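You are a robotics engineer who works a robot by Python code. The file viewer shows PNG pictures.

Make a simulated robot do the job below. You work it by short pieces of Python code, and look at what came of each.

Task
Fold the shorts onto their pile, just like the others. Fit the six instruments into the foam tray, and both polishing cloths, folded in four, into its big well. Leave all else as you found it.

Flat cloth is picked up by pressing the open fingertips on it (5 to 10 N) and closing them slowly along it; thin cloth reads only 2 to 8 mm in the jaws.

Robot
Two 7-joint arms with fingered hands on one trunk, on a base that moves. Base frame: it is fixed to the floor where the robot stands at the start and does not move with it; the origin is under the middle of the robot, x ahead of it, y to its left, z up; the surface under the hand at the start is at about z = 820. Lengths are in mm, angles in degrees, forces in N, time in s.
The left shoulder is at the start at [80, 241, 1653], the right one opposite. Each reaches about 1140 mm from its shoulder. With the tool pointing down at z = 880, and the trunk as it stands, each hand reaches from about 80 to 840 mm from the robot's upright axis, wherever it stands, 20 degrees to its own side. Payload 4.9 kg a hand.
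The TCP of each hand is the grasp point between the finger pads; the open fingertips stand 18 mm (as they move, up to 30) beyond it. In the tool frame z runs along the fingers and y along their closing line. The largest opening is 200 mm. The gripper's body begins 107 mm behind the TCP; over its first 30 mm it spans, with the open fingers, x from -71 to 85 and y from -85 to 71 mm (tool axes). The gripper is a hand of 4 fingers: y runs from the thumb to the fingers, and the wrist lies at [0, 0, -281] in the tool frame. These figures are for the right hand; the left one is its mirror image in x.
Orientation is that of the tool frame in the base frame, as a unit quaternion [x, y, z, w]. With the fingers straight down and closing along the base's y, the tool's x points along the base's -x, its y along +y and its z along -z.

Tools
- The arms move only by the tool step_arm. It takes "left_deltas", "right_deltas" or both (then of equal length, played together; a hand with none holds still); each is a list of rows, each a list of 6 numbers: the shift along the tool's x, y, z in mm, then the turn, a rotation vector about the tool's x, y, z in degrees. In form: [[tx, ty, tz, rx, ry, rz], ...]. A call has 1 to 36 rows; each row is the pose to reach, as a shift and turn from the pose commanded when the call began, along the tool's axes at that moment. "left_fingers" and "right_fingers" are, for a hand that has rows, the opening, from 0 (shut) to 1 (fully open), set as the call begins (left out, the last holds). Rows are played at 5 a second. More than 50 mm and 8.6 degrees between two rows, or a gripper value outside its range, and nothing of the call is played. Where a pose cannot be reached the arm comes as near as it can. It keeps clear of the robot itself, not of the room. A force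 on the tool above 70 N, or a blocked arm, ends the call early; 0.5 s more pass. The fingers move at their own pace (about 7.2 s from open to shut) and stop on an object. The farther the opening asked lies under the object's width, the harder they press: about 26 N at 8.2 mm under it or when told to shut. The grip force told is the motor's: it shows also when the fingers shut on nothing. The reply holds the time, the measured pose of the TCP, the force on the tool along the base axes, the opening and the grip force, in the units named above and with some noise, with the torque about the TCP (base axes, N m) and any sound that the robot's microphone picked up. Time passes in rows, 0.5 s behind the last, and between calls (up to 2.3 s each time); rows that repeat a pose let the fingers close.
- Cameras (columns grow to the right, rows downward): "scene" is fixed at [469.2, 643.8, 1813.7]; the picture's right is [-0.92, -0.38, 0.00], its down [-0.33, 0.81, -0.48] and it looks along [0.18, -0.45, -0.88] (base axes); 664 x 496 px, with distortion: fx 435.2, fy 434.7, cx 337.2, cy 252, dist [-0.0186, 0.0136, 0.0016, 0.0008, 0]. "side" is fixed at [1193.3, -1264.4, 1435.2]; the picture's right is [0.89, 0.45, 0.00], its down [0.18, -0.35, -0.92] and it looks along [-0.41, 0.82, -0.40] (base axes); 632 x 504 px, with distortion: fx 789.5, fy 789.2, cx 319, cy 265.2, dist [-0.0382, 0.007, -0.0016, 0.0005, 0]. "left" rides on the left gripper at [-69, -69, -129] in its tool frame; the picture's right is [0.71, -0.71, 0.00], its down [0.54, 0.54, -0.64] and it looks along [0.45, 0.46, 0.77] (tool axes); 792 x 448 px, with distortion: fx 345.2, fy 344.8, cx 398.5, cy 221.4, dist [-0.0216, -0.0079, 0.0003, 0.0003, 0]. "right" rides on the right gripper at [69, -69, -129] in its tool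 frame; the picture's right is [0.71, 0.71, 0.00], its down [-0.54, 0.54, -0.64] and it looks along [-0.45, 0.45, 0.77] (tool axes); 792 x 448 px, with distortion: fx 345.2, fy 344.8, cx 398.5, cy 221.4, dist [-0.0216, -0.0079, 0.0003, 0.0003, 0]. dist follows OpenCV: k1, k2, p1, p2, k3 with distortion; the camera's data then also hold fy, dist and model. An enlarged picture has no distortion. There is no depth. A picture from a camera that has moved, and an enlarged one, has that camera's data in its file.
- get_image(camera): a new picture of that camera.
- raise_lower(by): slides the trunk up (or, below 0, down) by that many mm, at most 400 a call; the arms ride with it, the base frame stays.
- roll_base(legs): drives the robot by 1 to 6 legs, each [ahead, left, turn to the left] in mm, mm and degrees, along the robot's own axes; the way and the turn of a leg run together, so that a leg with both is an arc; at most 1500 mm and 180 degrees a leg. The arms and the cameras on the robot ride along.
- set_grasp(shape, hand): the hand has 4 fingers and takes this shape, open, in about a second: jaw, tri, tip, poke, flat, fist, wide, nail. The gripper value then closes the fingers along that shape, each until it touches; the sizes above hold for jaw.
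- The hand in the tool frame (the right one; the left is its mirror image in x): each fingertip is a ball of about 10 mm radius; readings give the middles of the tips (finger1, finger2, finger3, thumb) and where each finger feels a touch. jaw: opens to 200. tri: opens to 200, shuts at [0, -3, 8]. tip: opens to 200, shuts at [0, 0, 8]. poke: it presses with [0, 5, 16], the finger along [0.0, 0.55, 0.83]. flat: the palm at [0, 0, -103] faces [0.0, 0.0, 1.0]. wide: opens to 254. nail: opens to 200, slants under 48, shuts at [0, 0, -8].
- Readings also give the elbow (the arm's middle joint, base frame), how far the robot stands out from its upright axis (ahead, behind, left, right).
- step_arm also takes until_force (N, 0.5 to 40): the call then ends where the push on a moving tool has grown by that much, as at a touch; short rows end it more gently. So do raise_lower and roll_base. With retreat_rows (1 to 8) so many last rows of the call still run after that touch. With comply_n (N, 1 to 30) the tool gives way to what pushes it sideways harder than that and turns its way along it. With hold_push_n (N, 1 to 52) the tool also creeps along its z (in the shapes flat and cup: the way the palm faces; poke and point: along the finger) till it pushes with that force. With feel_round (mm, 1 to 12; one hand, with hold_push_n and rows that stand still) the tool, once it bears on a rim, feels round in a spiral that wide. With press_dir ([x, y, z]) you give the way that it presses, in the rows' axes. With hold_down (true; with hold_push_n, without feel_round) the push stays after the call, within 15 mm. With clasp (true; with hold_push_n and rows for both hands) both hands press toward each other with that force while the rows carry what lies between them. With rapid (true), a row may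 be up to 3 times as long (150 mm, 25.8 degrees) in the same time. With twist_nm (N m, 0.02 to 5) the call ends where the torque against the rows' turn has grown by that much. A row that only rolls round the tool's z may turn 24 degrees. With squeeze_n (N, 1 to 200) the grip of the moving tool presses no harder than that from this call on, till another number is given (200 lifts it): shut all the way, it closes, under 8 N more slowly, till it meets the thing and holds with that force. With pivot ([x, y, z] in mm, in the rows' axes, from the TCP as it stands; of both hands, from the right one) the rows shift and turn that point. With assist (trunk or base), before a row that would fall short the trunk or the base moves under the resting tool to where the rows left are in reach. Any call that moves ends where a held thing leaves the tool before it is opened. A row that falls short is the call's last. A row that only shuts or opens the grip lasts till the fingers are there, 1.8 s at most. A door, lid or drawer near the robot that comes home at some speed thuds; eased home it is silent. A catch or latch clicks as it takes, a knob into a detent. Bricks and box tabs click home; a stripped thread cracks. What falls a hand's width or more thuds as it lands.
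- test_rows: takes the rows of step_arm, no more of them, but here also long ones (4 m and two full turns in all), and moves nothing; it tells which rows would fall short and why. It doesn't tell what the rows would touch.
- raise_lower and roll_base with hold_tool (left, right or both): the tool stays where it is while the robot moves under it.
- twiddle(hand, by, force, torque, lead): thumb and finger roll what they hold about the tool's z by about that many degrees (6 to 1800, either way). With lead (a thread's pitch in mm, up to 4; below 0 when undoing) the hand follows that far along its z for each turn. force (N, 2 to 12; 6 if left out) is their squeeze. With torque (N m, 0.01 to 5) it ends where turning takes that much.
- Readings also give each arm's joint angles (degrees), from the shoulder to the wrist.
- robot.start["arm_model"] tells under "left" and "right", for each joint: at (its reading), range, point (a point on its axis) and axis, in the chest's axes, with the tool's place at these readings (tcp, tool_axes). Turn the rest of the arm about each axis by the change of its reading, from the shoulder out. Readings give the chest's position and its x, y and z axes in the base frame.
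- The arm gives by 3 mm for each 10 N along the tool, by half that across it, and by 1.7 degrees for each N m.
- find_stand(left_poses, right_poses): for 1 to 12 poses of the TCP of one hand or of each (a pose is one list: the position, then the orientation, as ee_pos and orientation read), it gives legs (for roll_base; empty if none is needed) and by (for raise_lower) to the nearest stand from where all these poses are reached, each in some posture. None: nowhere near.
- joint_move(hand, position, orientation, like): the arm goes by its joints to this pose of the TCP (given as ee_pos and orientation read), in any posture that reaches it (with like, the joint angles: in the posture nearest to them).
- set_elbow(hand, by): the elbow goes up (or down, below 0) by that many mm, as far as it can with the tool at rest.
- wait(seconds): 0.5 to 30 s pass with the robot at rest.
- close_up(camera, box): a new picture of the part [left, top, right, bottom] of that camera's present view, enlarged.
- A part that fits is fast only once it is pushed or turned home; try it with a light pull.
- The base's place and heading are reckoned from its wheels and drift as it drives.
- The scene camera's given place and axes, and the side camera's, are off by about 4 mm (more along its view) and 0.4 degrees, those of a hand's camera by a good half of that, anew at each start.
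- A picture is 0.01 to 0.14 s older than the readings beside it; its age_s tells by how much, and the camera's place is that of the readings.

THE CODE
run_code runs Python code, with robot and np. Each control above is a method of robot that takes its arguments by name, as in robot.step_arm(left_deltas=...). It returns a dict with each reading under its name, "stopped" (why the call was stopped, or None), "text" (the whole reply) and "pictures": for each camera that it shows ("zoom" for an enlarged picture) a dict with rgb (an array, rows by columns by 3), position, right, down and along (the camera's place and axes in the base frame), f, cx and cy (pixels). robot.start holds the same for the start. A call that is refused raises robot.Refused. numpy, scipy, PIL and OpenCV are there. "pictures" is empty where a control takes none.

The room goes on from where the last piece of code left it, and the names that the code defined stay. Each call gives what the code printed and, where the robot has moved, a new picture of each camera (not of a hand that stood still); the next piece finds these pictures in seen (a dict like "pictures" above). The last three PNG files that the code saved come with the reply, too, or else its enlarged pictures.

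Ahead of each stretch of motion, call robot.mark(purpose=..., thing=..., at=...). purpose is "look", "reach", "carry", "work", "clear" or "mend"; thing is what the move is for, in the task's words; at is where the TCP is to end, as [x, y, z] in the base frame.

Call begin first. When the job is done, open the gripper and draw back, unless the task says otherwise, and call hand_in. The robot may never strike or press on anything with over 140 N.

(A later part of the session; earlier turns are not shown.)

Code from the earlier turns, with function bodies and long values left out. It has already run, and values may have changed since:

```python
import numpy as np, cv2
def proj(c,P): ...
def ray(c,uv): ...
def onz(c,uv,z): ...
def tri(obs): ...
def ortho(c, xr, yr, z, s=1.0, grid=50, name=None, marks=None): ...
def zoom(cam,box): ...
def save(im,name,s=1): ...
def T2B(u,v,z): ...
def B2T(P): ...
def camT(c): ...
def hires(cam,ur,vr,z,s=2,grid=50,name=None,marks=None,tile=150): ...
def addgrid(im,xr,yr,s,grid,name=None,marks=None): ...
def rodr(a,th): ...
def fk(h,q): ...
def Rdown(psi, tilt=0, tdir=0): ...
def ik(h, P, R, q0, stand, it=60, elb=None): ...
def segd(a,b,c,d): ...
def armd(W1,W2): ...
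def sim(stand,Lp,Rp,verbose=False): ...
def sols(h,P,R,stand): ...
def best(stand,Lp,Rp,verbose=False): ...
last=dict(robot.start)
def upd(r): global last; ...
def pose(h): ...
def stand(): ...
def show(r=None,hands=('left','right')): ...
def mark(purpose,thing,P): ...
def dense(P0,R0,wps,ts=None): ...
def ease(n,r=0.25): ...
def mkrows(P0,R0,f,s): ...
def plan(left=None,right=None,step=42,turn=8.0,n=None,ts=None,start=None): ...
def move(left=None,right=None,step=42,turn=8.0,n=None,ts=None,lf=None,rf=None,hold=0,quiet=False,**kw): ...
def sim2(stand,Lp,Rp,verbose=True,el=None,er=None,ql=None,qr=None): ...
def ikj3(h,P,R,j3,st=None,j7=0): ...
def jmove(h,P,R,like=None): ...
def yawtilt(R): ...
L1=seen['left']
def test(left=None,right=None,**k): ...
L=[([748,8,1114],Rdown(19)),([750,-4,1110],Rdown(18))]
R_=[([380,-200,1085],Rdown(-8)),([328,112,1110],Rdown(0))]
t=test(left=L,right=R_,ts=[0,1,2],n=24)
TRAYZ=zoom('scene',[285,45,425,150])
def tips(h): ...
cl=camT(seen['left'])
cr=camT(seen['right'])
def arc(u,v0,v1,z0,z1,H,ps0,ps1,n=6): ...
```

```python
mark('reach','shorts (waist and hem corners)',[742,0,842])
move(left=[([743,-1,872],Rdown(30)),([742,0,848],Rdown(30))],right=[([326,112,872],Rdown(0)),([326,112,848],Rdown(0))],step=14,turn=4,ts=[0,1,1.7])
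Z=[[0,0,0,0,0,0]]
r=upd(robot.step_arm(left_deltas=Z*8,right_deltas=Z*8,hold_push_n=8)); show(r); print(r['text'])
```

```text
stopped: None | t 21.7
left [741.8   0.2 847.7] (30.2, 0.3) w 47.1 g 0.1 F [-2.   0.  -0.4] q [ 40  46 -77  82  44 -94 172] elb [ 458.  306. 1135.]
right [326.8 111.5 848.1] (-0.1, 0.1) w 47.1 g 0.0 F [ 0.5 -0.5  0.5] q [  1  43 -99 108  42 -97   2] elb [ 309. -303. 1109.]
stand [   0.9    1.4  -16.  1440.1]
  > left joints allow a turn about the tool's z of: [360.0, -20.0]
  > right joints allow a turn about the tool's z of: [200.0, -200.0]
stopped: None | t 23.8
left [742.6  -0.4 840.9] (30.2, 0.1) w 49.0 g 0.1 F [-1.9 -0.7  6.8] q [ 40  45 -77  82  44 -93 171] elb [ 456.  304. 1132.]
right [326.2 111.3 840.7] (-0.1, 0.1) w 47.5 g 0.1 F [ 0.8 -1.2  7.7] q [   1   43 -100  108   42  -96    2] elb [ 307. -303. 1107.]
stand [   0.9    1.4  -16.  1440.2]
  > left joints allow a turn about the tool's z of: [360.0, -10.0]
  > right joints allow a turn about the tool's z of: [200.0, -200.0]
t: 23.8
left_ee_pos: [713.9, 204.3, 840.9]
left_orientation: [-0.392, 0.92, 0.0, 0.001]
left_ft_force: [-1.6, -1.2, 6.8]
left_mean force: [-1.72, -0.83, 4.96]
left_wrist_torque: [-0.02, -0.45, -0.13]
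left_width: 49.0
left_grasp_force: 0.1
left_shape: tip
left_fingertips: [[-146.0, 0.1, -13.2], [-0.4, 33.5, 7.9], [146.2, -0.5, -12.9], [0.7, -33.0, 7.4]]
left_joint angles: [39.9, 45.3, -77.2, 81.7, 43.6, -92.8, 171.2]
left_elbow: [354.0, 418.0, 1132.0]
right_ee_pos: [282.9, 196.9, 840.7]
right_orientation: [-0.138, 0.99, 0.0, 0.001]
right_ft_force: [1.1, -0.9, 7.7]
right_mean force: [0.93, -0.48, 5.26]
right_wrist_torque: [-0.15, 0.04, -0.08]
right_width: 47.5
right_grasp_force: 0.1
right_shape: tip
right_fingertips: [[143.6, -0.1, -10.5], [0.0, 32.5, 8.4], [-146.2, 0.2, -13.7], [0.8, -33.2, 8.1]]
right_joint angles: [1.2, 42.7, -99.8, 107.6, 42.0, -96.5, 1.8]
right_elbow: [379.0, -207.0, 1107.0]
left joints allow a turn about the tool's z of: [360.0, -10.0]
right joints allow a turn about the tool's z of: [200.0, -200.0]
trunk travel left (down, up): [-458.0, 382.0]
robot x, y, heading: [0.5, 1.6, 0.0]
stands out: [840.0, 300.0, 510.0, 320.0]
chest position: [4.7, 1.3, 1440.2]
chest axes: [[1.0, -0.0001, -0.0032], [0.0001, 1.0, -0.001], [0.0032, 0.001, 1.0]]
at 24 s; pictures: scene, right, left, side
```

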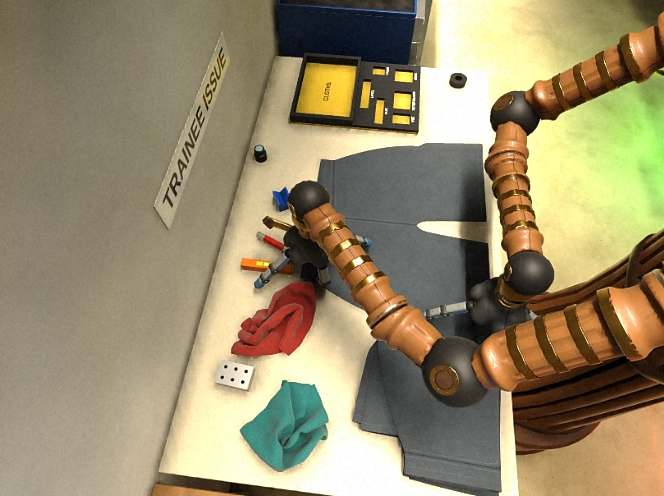

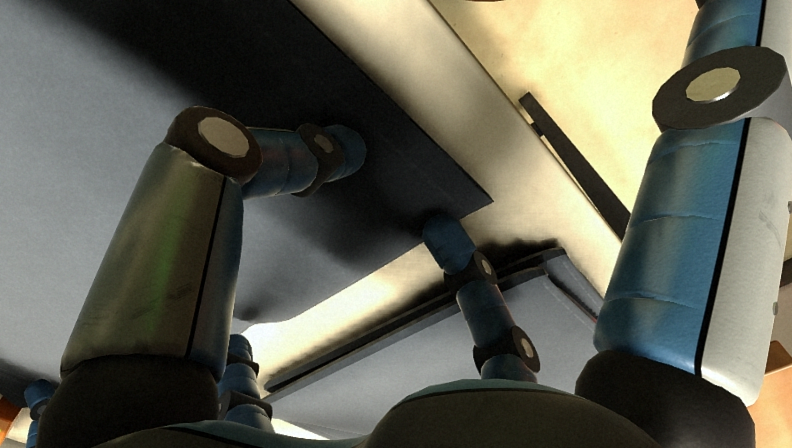

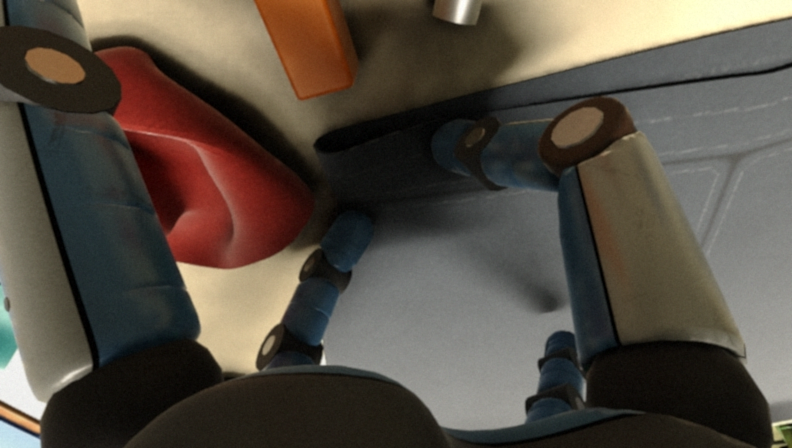

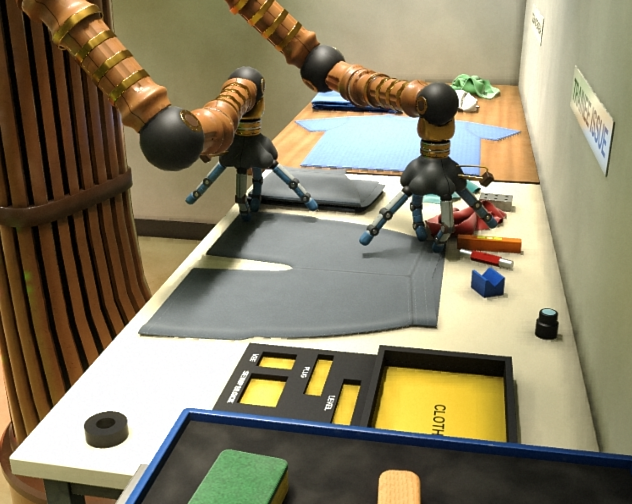

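```python
mark('work','shorts (pinch up the left edge)',[752,-18,841])
rows=[[0,-min(20,2.6*(k+1)),0,0,0,0] for k in range(13)]
r=upd(robot.step_arm(left_deltas=rows,right_deltas=rows,left_fingers=0,right_fingers=0,hold_push_n=8)); show(r)
print(last['left_fingertips'],last['right_fingertips'])
save(zoom('left',[270,60,560,300]),'a.png'); save(zoom('right',[260,60,550,300]),'b.png')
```

```text
stopped: None | t 26.9
left [751.5 -17.4 838.7] (30.2, 0.4) w 13.7 g 25.8 F [-4.8  0.   2.3] q [ 36  46 -76  78  44 -92 171] elb [ 467.  285. 1138.]
right [327.6  91.4 841. ] (-0.1, 0.3) w 3.0 g 25.8 F [3.5 1.3 7.9] q [   5   43 -102  110   42  -96    1] elb [ 302. -324. 1106.]
stand [   0.9    1.4  -16.  1440.2]
  > left joints allow a turn about the tool's z of: [350.0, -10.0]
  > right joints allow a turn about the tool's z of: [210.0, -210.0]
[[-130.4, 0.0, -0.7], [1.1, 22.0, 4.7], [129.1, -0.6, -0.9], [0.2, 2.1, 4.7]] [[125.6, 0.8, 2.9], [0.1, 10.9, 7.5], [-119.2, 0.4, 4.7], [-0.2, -9.3, 7.5]]
at 27 s; pictures: scene, right, left, side, a.png, b.png
```

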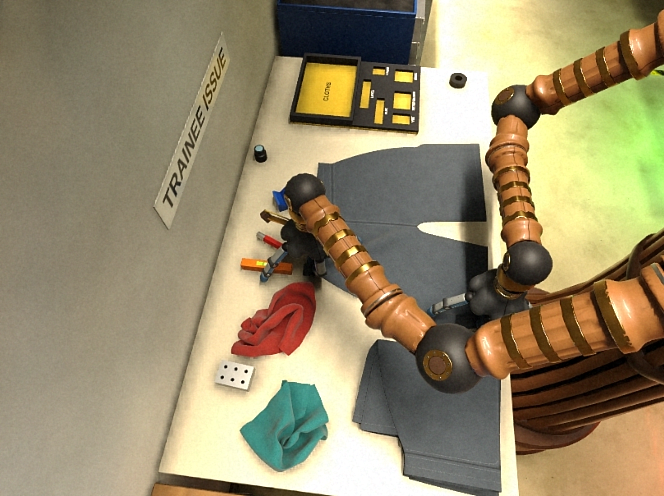

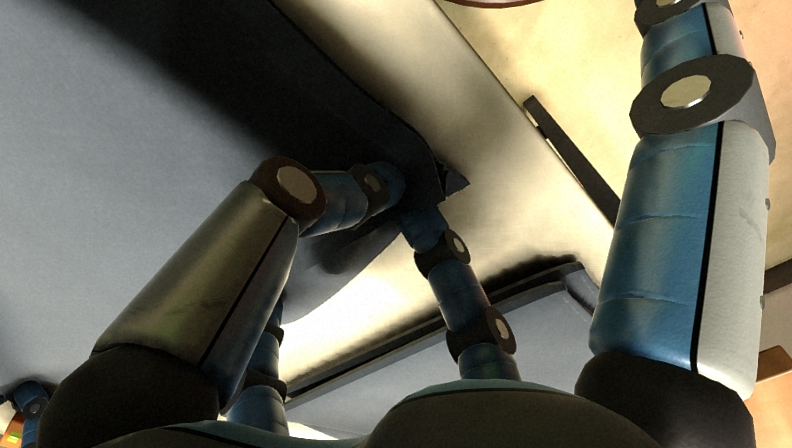

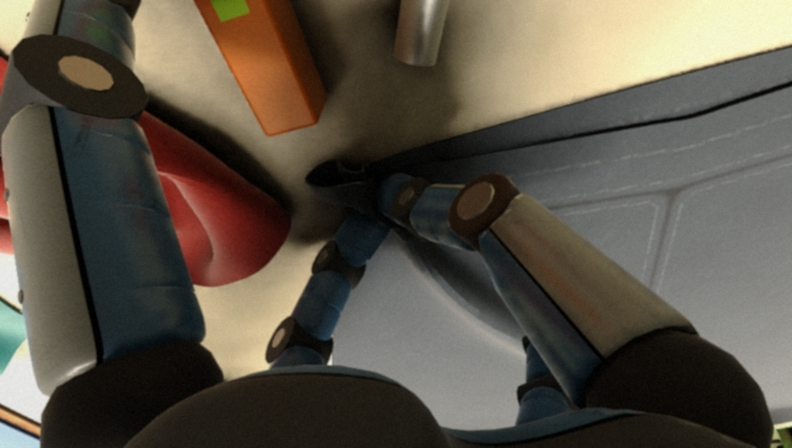

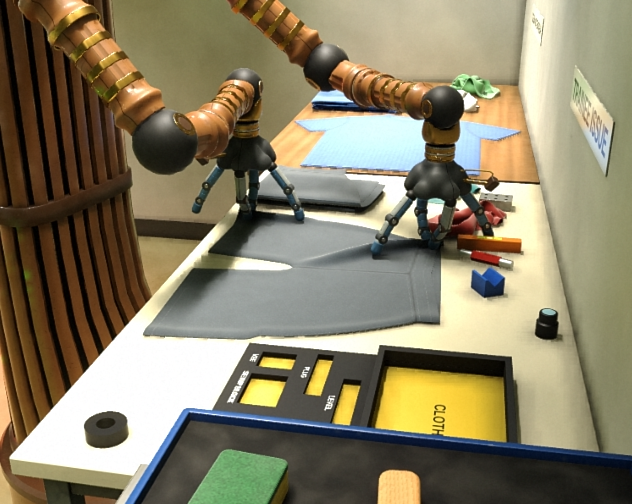

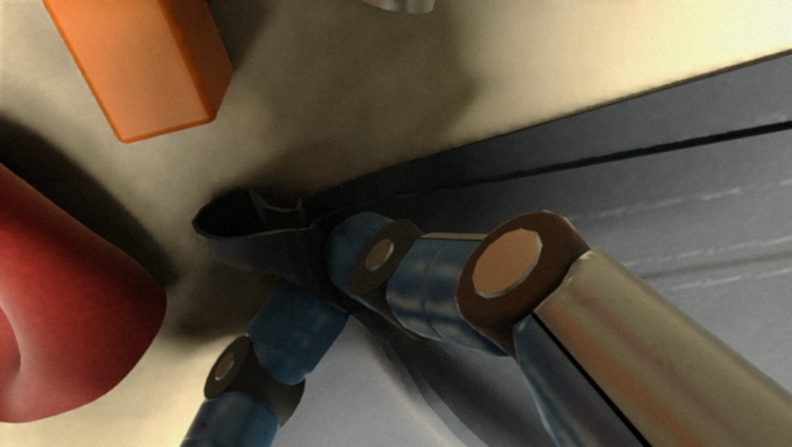

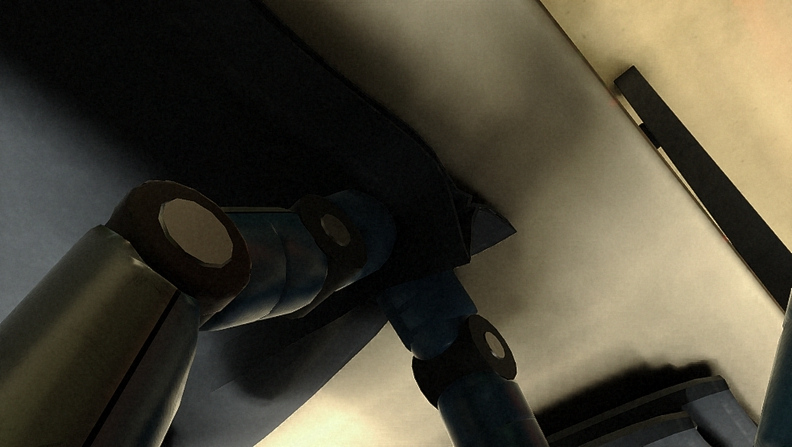

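```python
mark('work','shorts (fold leg on leg)',[750,-300,858])
move(left=[([751,-20,878],Rdown(30)),([750,-45,915],Rdown(24))],right=[([328,84,885],Rdown(0)),([328,50,945],Rdown(0))],step=20,ts=[0,1,2.1])
print(last['left_fingertips'],last['right_fingertips'])
save(zoom('side',[130,130,490,350]),'a.png',1.8)
```

```text
stopped: None | t 29.3
left [750.  -44.9 914.1] (23.8, 0.2) w 13.7 g 26.2 F [-1.4 -0.2 -1. ] q [ 34  50 -74  84  48 -98 170] elb [ 491.  283. 1164.]
right [327.5  50.1 942. ] (0.4, 0.5) w 2.7 g 26.2 F [ 1.   0.9 -0.9] q [   7   55 -101  122   55 -100   10] elb [ 361. -358. 1179.]
stand [   0.9    1.4  -16.  1439.6]
  > left joints allow a turn about the tool's z of: [350.0, -20.0]
  > right joints allow a turn about the tool's z of: [170.0, -200.0]
[[-115.4, -0.2, 7.7], [1.1, 22.0, 4.7], [115.8, 0.1, 5.3], [0.2, 2.9, 4.5]] [[115.0, 0.3, 6.1], [0.1, 10.9, 7.5], [-116.1, -0.3, 5.6], [-0.2, -9.3, 7.5]]
at 29 s; pictures: scene, right, left, side, a.png
```

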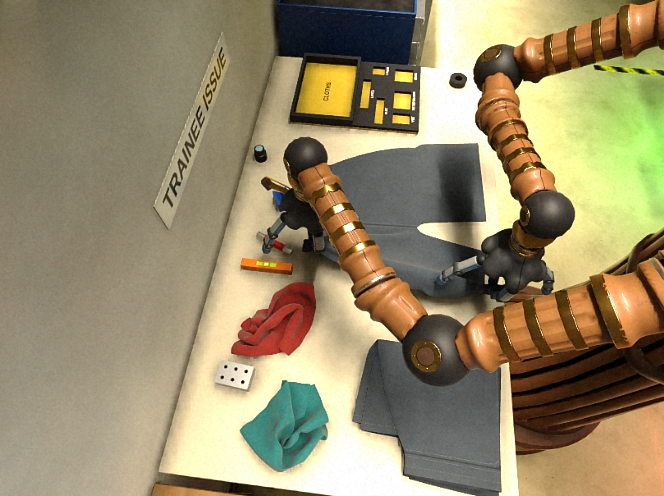

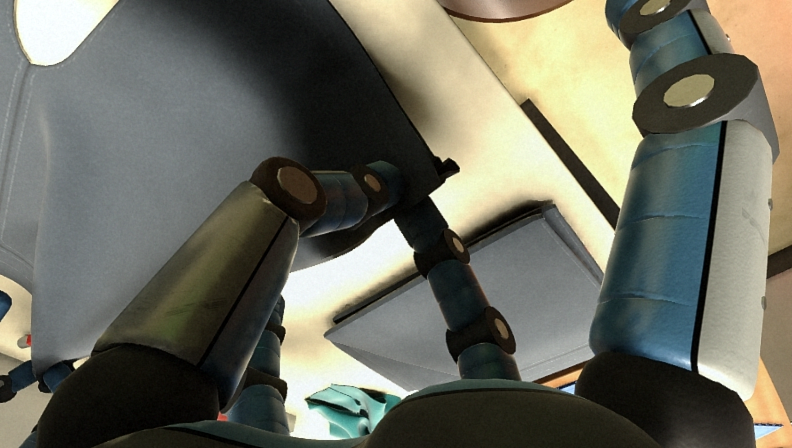

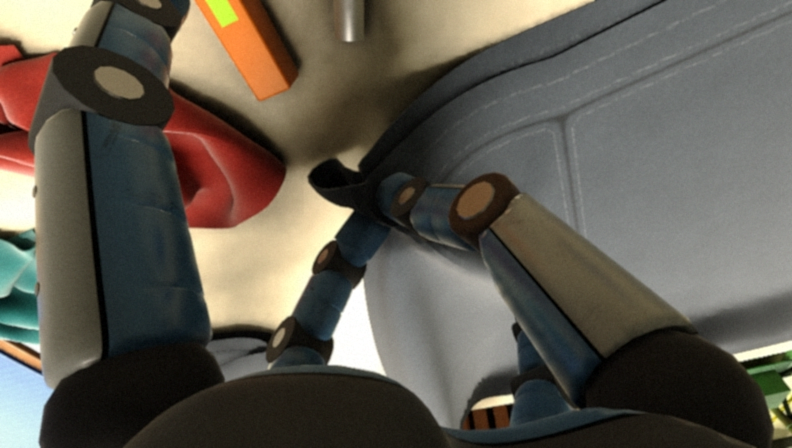

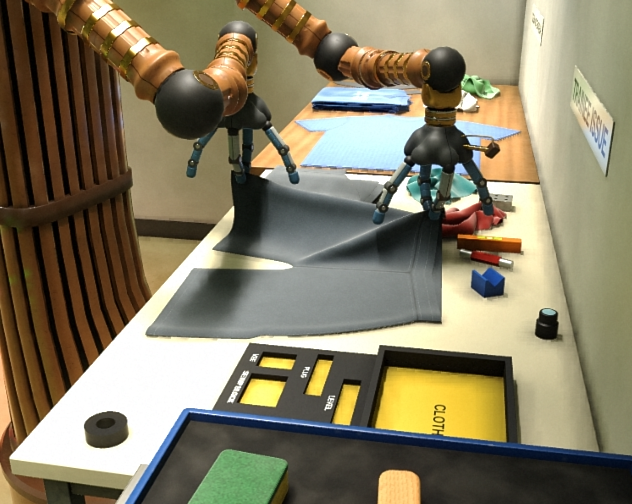

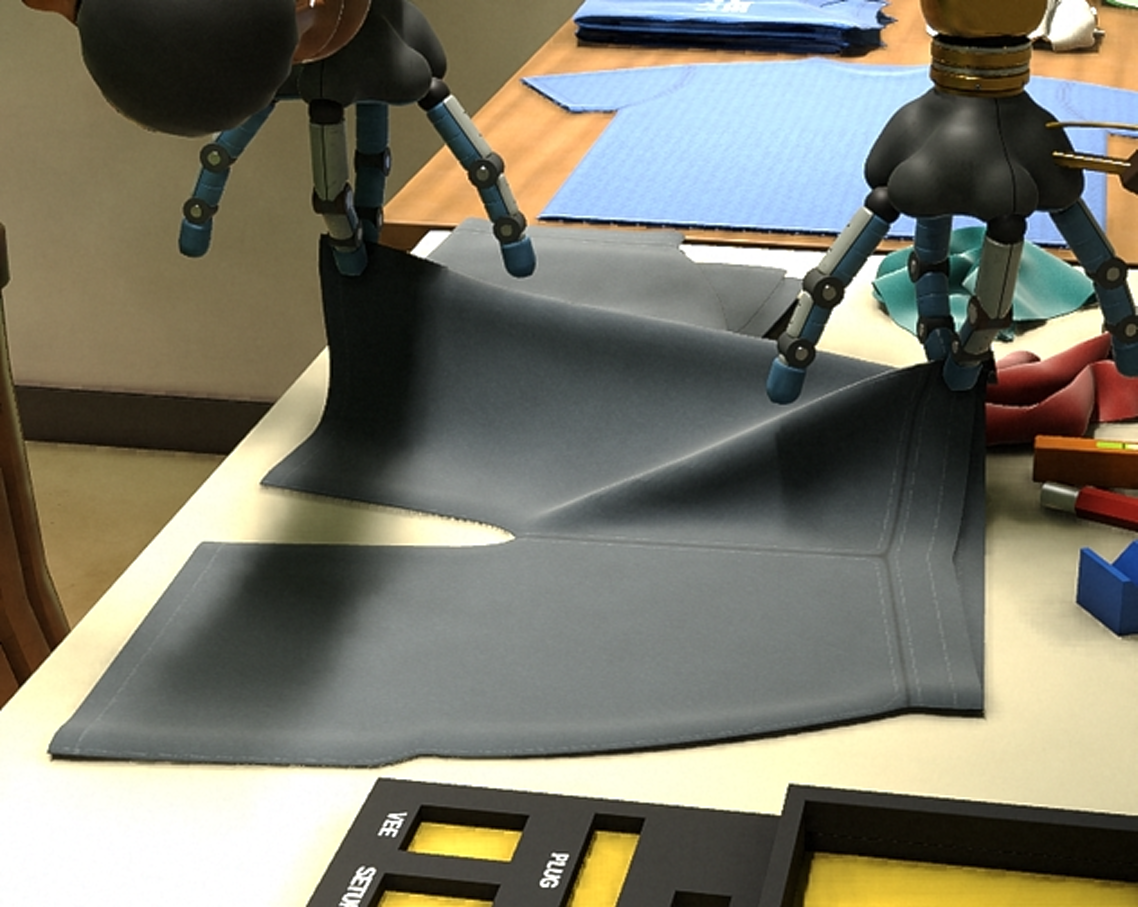

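```python
hires('scene',(250,820),(-520,200),824,1.6,50,'a.png',tile=160)
hires('side',(250,820),(-520,200),824,1.6,50,'b.png',tile=160)
print(tips('left').round(),tips('right').round())
```

```text
[[856.   1. 906.]
 [740. -25. 909.]
 [644. -91. 909.]
 [749. -42. 910.]] [[212.  49. 936.]
 [327.  61. 934.]
 [444.  51. 936.]
 [328.  41. 935.]]
at 34 s; pictures: a.png, b.png
```

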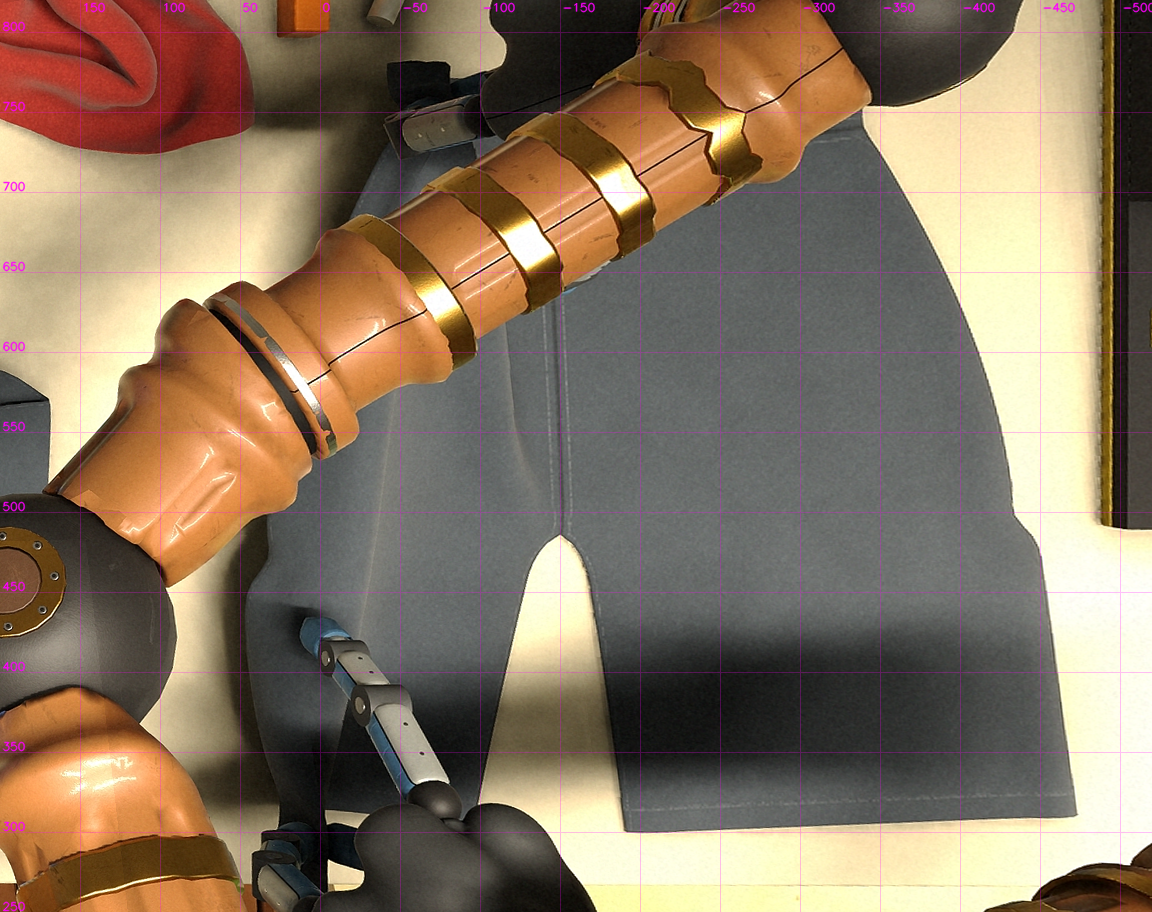

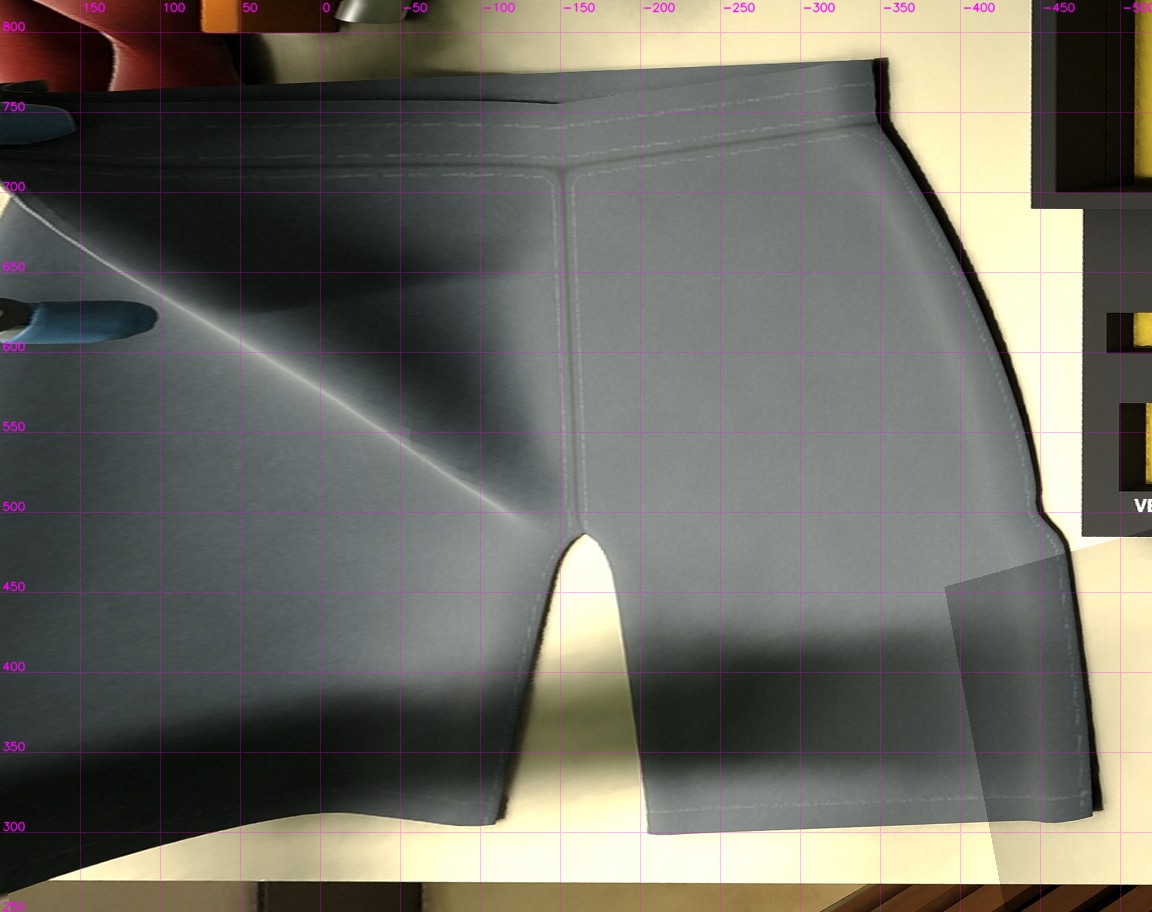

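```python
L=[([750,-95,950],Rdown(14)),([751,-155,962],Rdown(4)),([752,-215,945],Rdown(-4)),([754,-265,905],Rdown(-10)),([754,-286,872],Rdown(-14))]
R_=[([331,-50,1025],Rdown(0)),([335,-160,1055],Rdown(0)),([339,-275,1025],Rdown(0)),([342,-365,945],Rdown(0)),([344,-400,880],Rdown(0))]
t=test(left=L,right=R_,ts=[0,1.1,2.1,3.1,4.1,4.8],step=30)
if 'short' not in t['text']:
    move(left=L,right=R_,ts=[0,1.1,2.1,3.1,4.1,4.8],step=30)
    save(zoom('side',[110,170,490,370]),'a.png',2)
    hires('scene',(250,820),(-520,0),826,1.6,50,'b.png',tile=160)
```

```text
25 rows; every row is in reach
stopped: None | t 41.8
left [ 753.2 -289.6  870.8] (-12.9, 0.1) w 13.3 g 25.5 F [-8.5 -3.8 -1.3] q [ -3  62 -70  42  56 -81 136] elb [ 508.   42. 1240.]
right [ 343.2 -400.8  879.2] (-0.0, 0.5) w 2.7 g 25.5 F [7.1 3.  0.9] q [  72   74 -124  128   55  -75  -41] elb [  56. -675. 1291.]
stand [   0.9    1.4  -16.  1439.8]
  > left joints allow a turn about the tool's z of: [310.0, -40.0]
  > right joints allow a turn about the tool's z of: [250.0, -160.0]
at 42 s; pictures: scene, right, left, side, a.png, b.png
```

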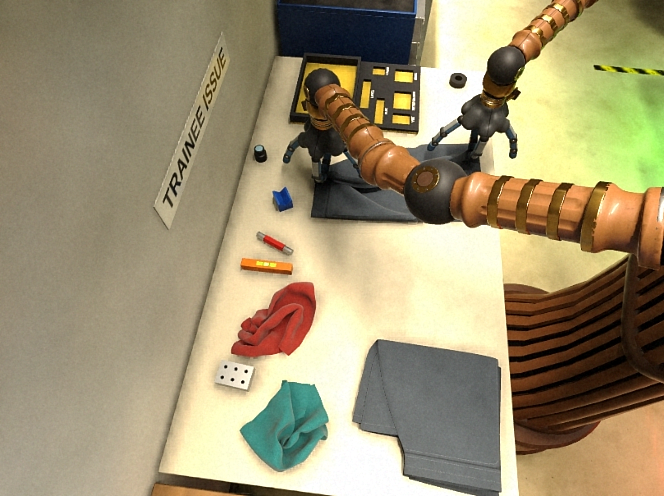

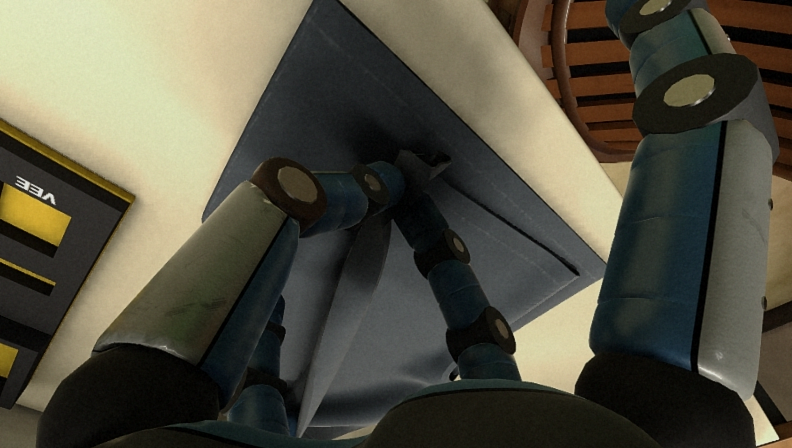

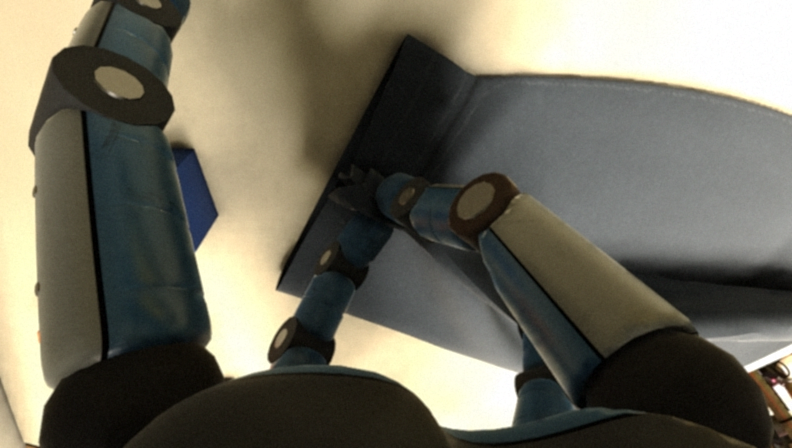

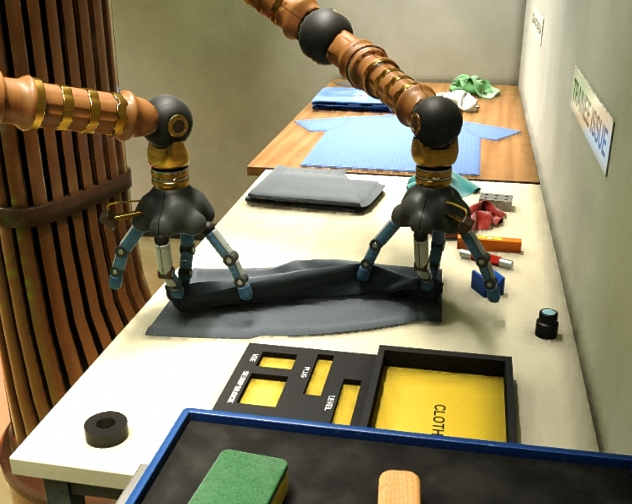

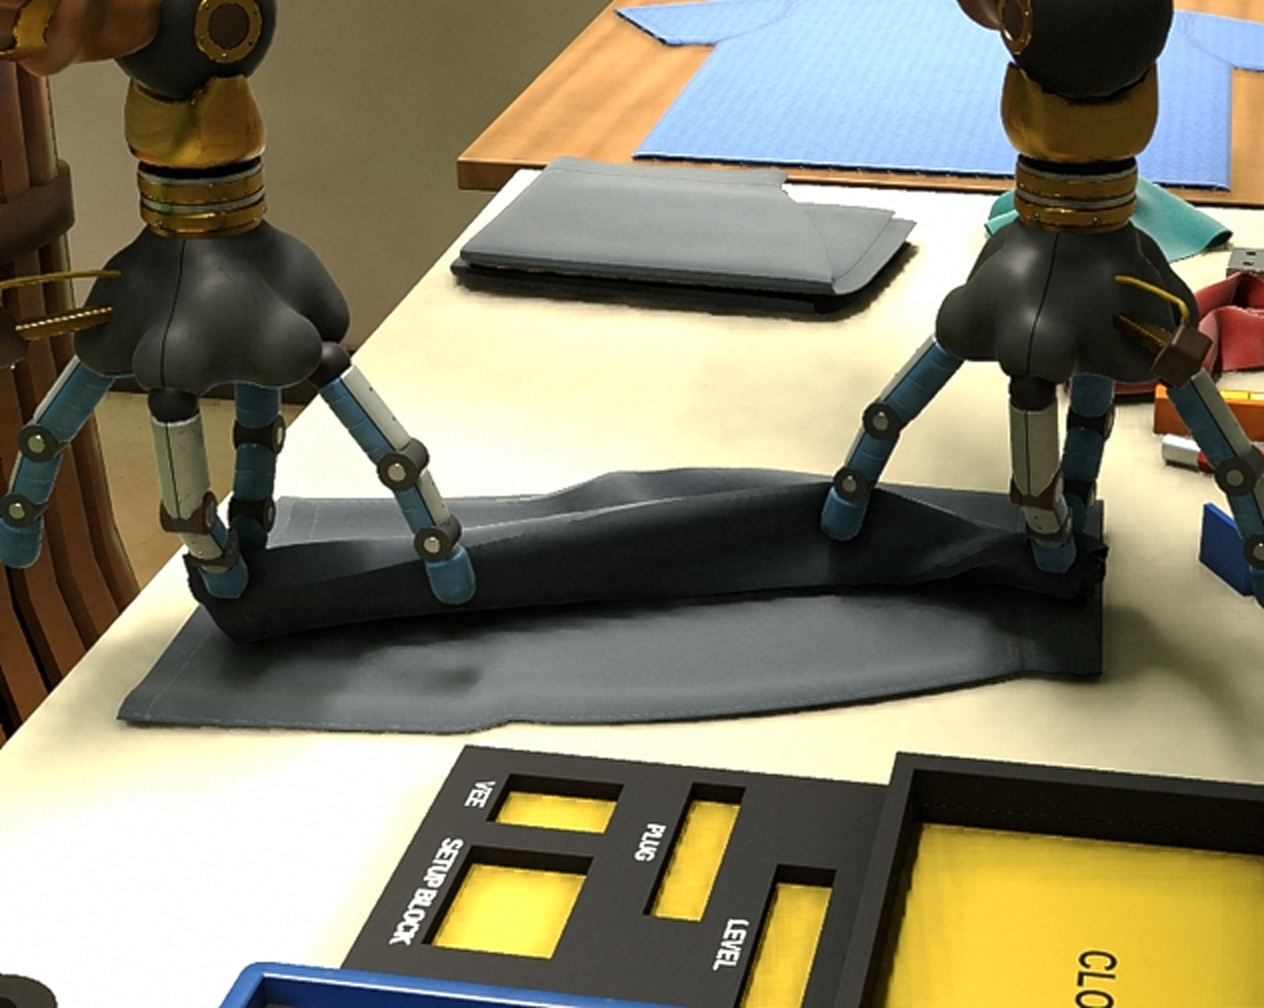

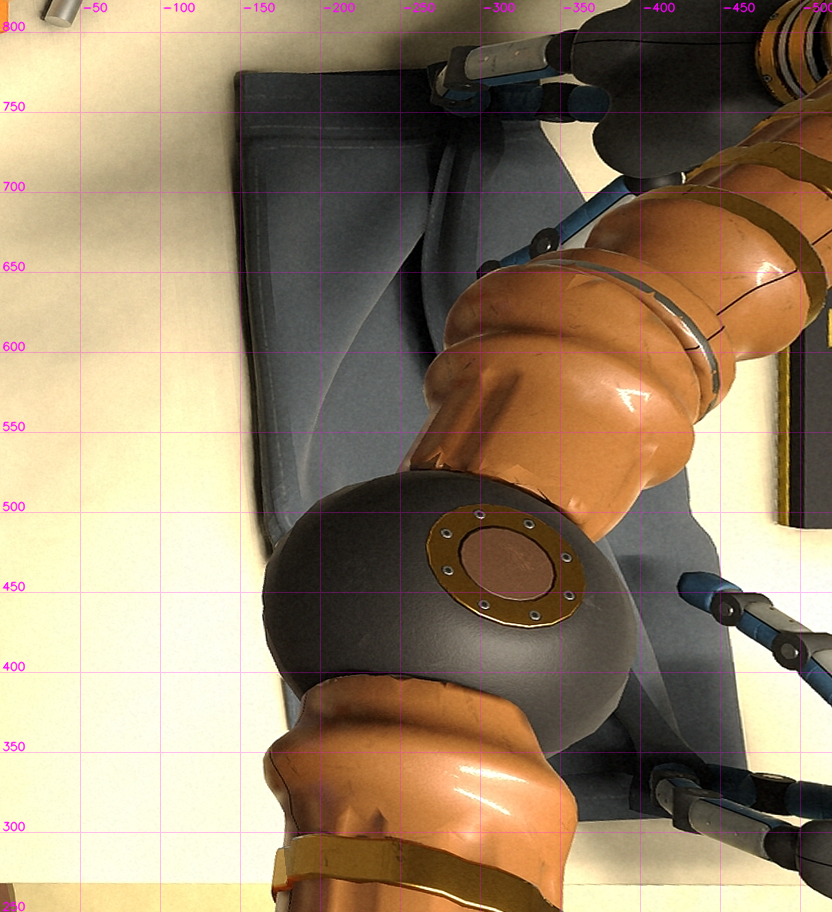

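```python
zs=zoom('side',[110,170,490,370]); cs=camT(zs); cc=camT(seen['scene'])
# edge points in the scene top-down view (z=826) -> where they meet the edge seen from the side
edge=np.array([(245,548),(330,543),(420,535),(520,520),(640,505),(750,490),(830,483),(880,487),(950,520),(990,535)])/2
for p in [(720,-278),(680,-267),(640,-265),(605,-272)]:
    P=np.array([p[0],p[1],826.]); d=P-cc['position']; best_=None
    for z in np.arange(826,920,1.):
        Q=cc['position']+d*(z-cc['position'][2])/d[2]; uv=proj(cs,Q)
        e=abs(uv[1]-np.interp(uv[0],edge[:,0],edge[:,1]))
        if best_ is None or e<best_[0]: best_=(e,Q.round())
    print(p,best_)
save(zoom('right',[230,120,630,448]),'a.png',1.5); save(zoom('left',[300,130,792,420]),'b.png',1.5)
```

```text
(720, -278) (np.float64(0.11283159794004405), array([ 717., -255.,  856.]))
(680, -267) (np.float64(0.2743336018029652), array([ 678., -239.,  863.]))
(640, -265) (np.float64(0.3689606114321009), array([ 639., -232.,  869.]))
(605, -272) (np.float64(0.39283275946871754), array([ 606., -239.,  869.]))
at 42 s; pictures: a.png, b.png
```

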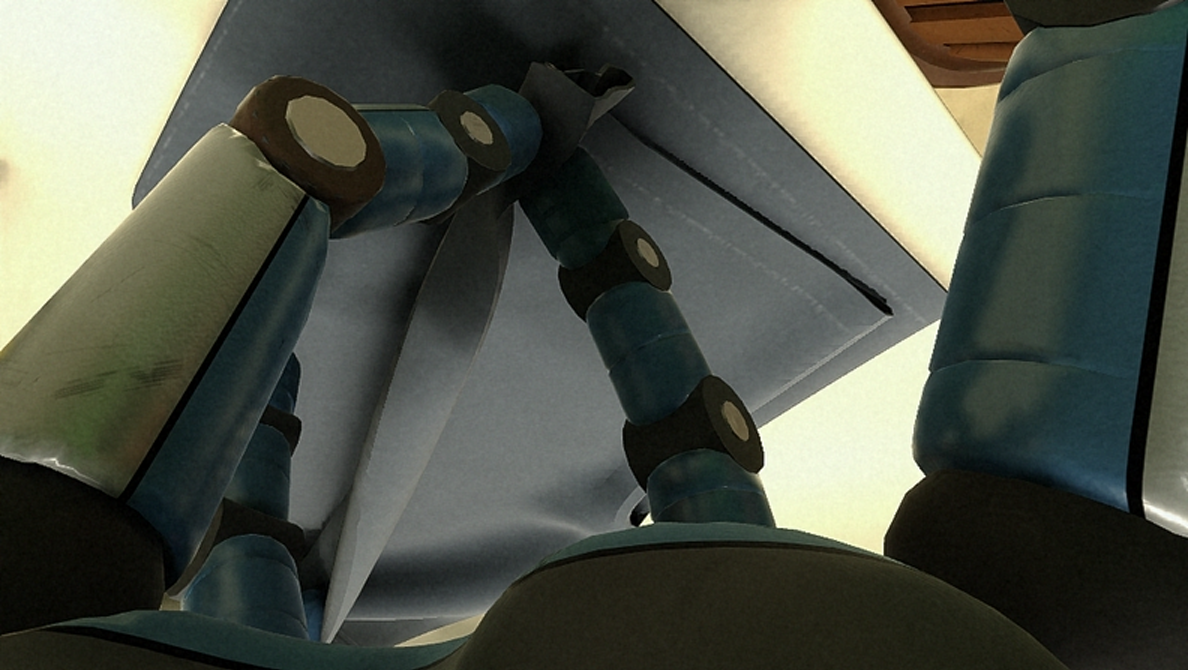

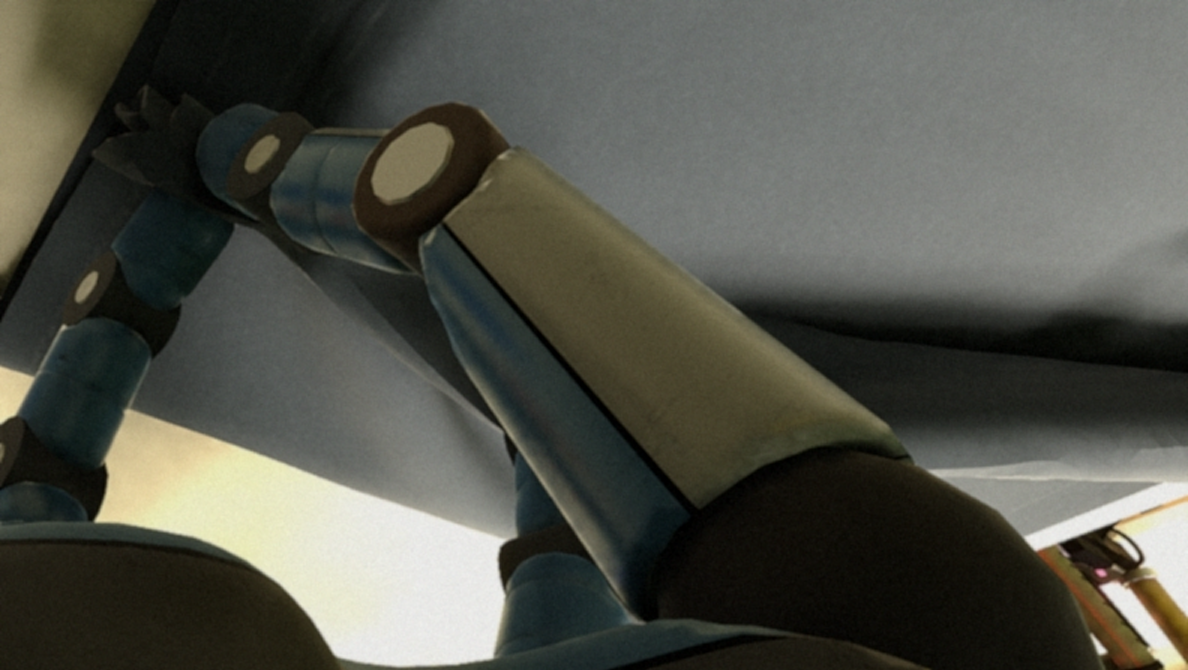

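```python
ortho(camT(seen['right']),(260,560),(-520,-120),826,2.5,25,'a.png',marks=tips('right'))
ortho(camT(seen['left']),(500,820),(-460,-100),828,2.5,25,'b.png',marks=tips('left'))
print(tips('left').round(),tips('right').round())
```

```text
[[ 866. -316.  863.]
 [ 756. -268.  865.]
 [ 639. -269.  865.]
 [ 754. -287.  866.]] [[ 228. -400.  873.]
 [ 343. -390.  872.]
 [ 459. -401.  874.]
 [ 343. -408.  872.]]
at 42 s; pictures: a.png, b.png
```

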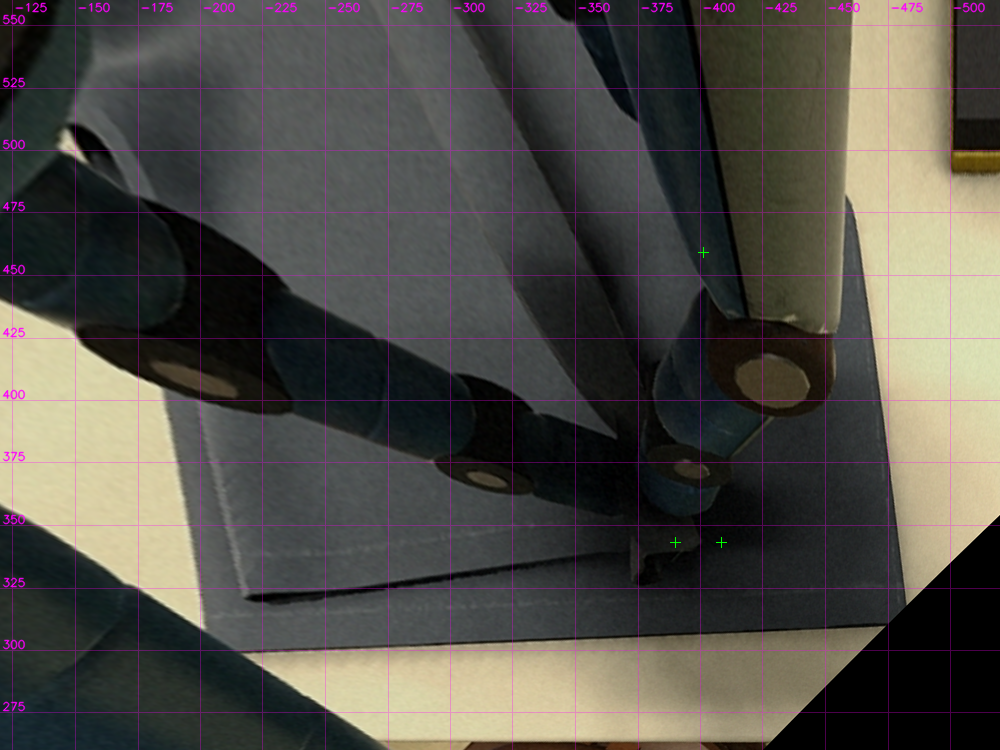

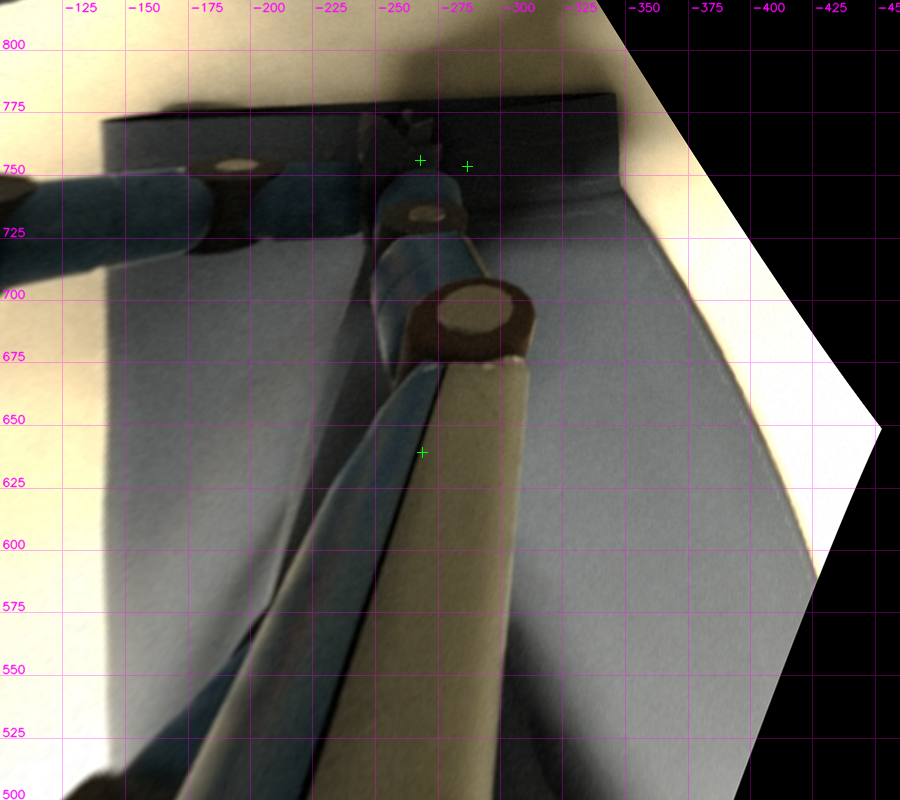

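```python
def about(pin,R,off): return (np.array(pin,float)-R@np.array(off,float),R)
offL=np.array([0.6,11.5,0]); P,R=pose('left'); pinL=P+R@offL; print(pinL)
mark('mend','shorts (curled hip edge)',[753,-290,871])
move(left=[about(pinL+[-2,0,2],Rdown(-32),offL),about(pinL+[-3,0,0],Rdown(-52),offL)],turn=6)
print(tips('left').round())
save(zoom('side',[110,170,490,370]),'a.png',2)
save(zoom('scene',[290,130,450,240]),'b.png',1.6)
```

```text
[ 755.22700867 -278.29875148  870.82295085]
stopped: None | t 43.9
left [ 739.3 -288.9  870.8] (-49.1, 0.6) w 12.9 g 26.0 F [-18.7 -10.1   0.9] q [ -1  62 -74  47  59 -81 103] elb [ 514.   58. 1238.]
stand [   0.9    1.4  -16.  1439.9]
  > left joints allow a turn about the tool's z of: [270.0, -80.0]
[[ 815. -376.  863.]
 [ 750. -269.  867.]
 [ 656. -224.  862.]
 [ 741. -287.  867.]]
at 45 s; pictures: scene, right, left, side, a.png, b.png
```

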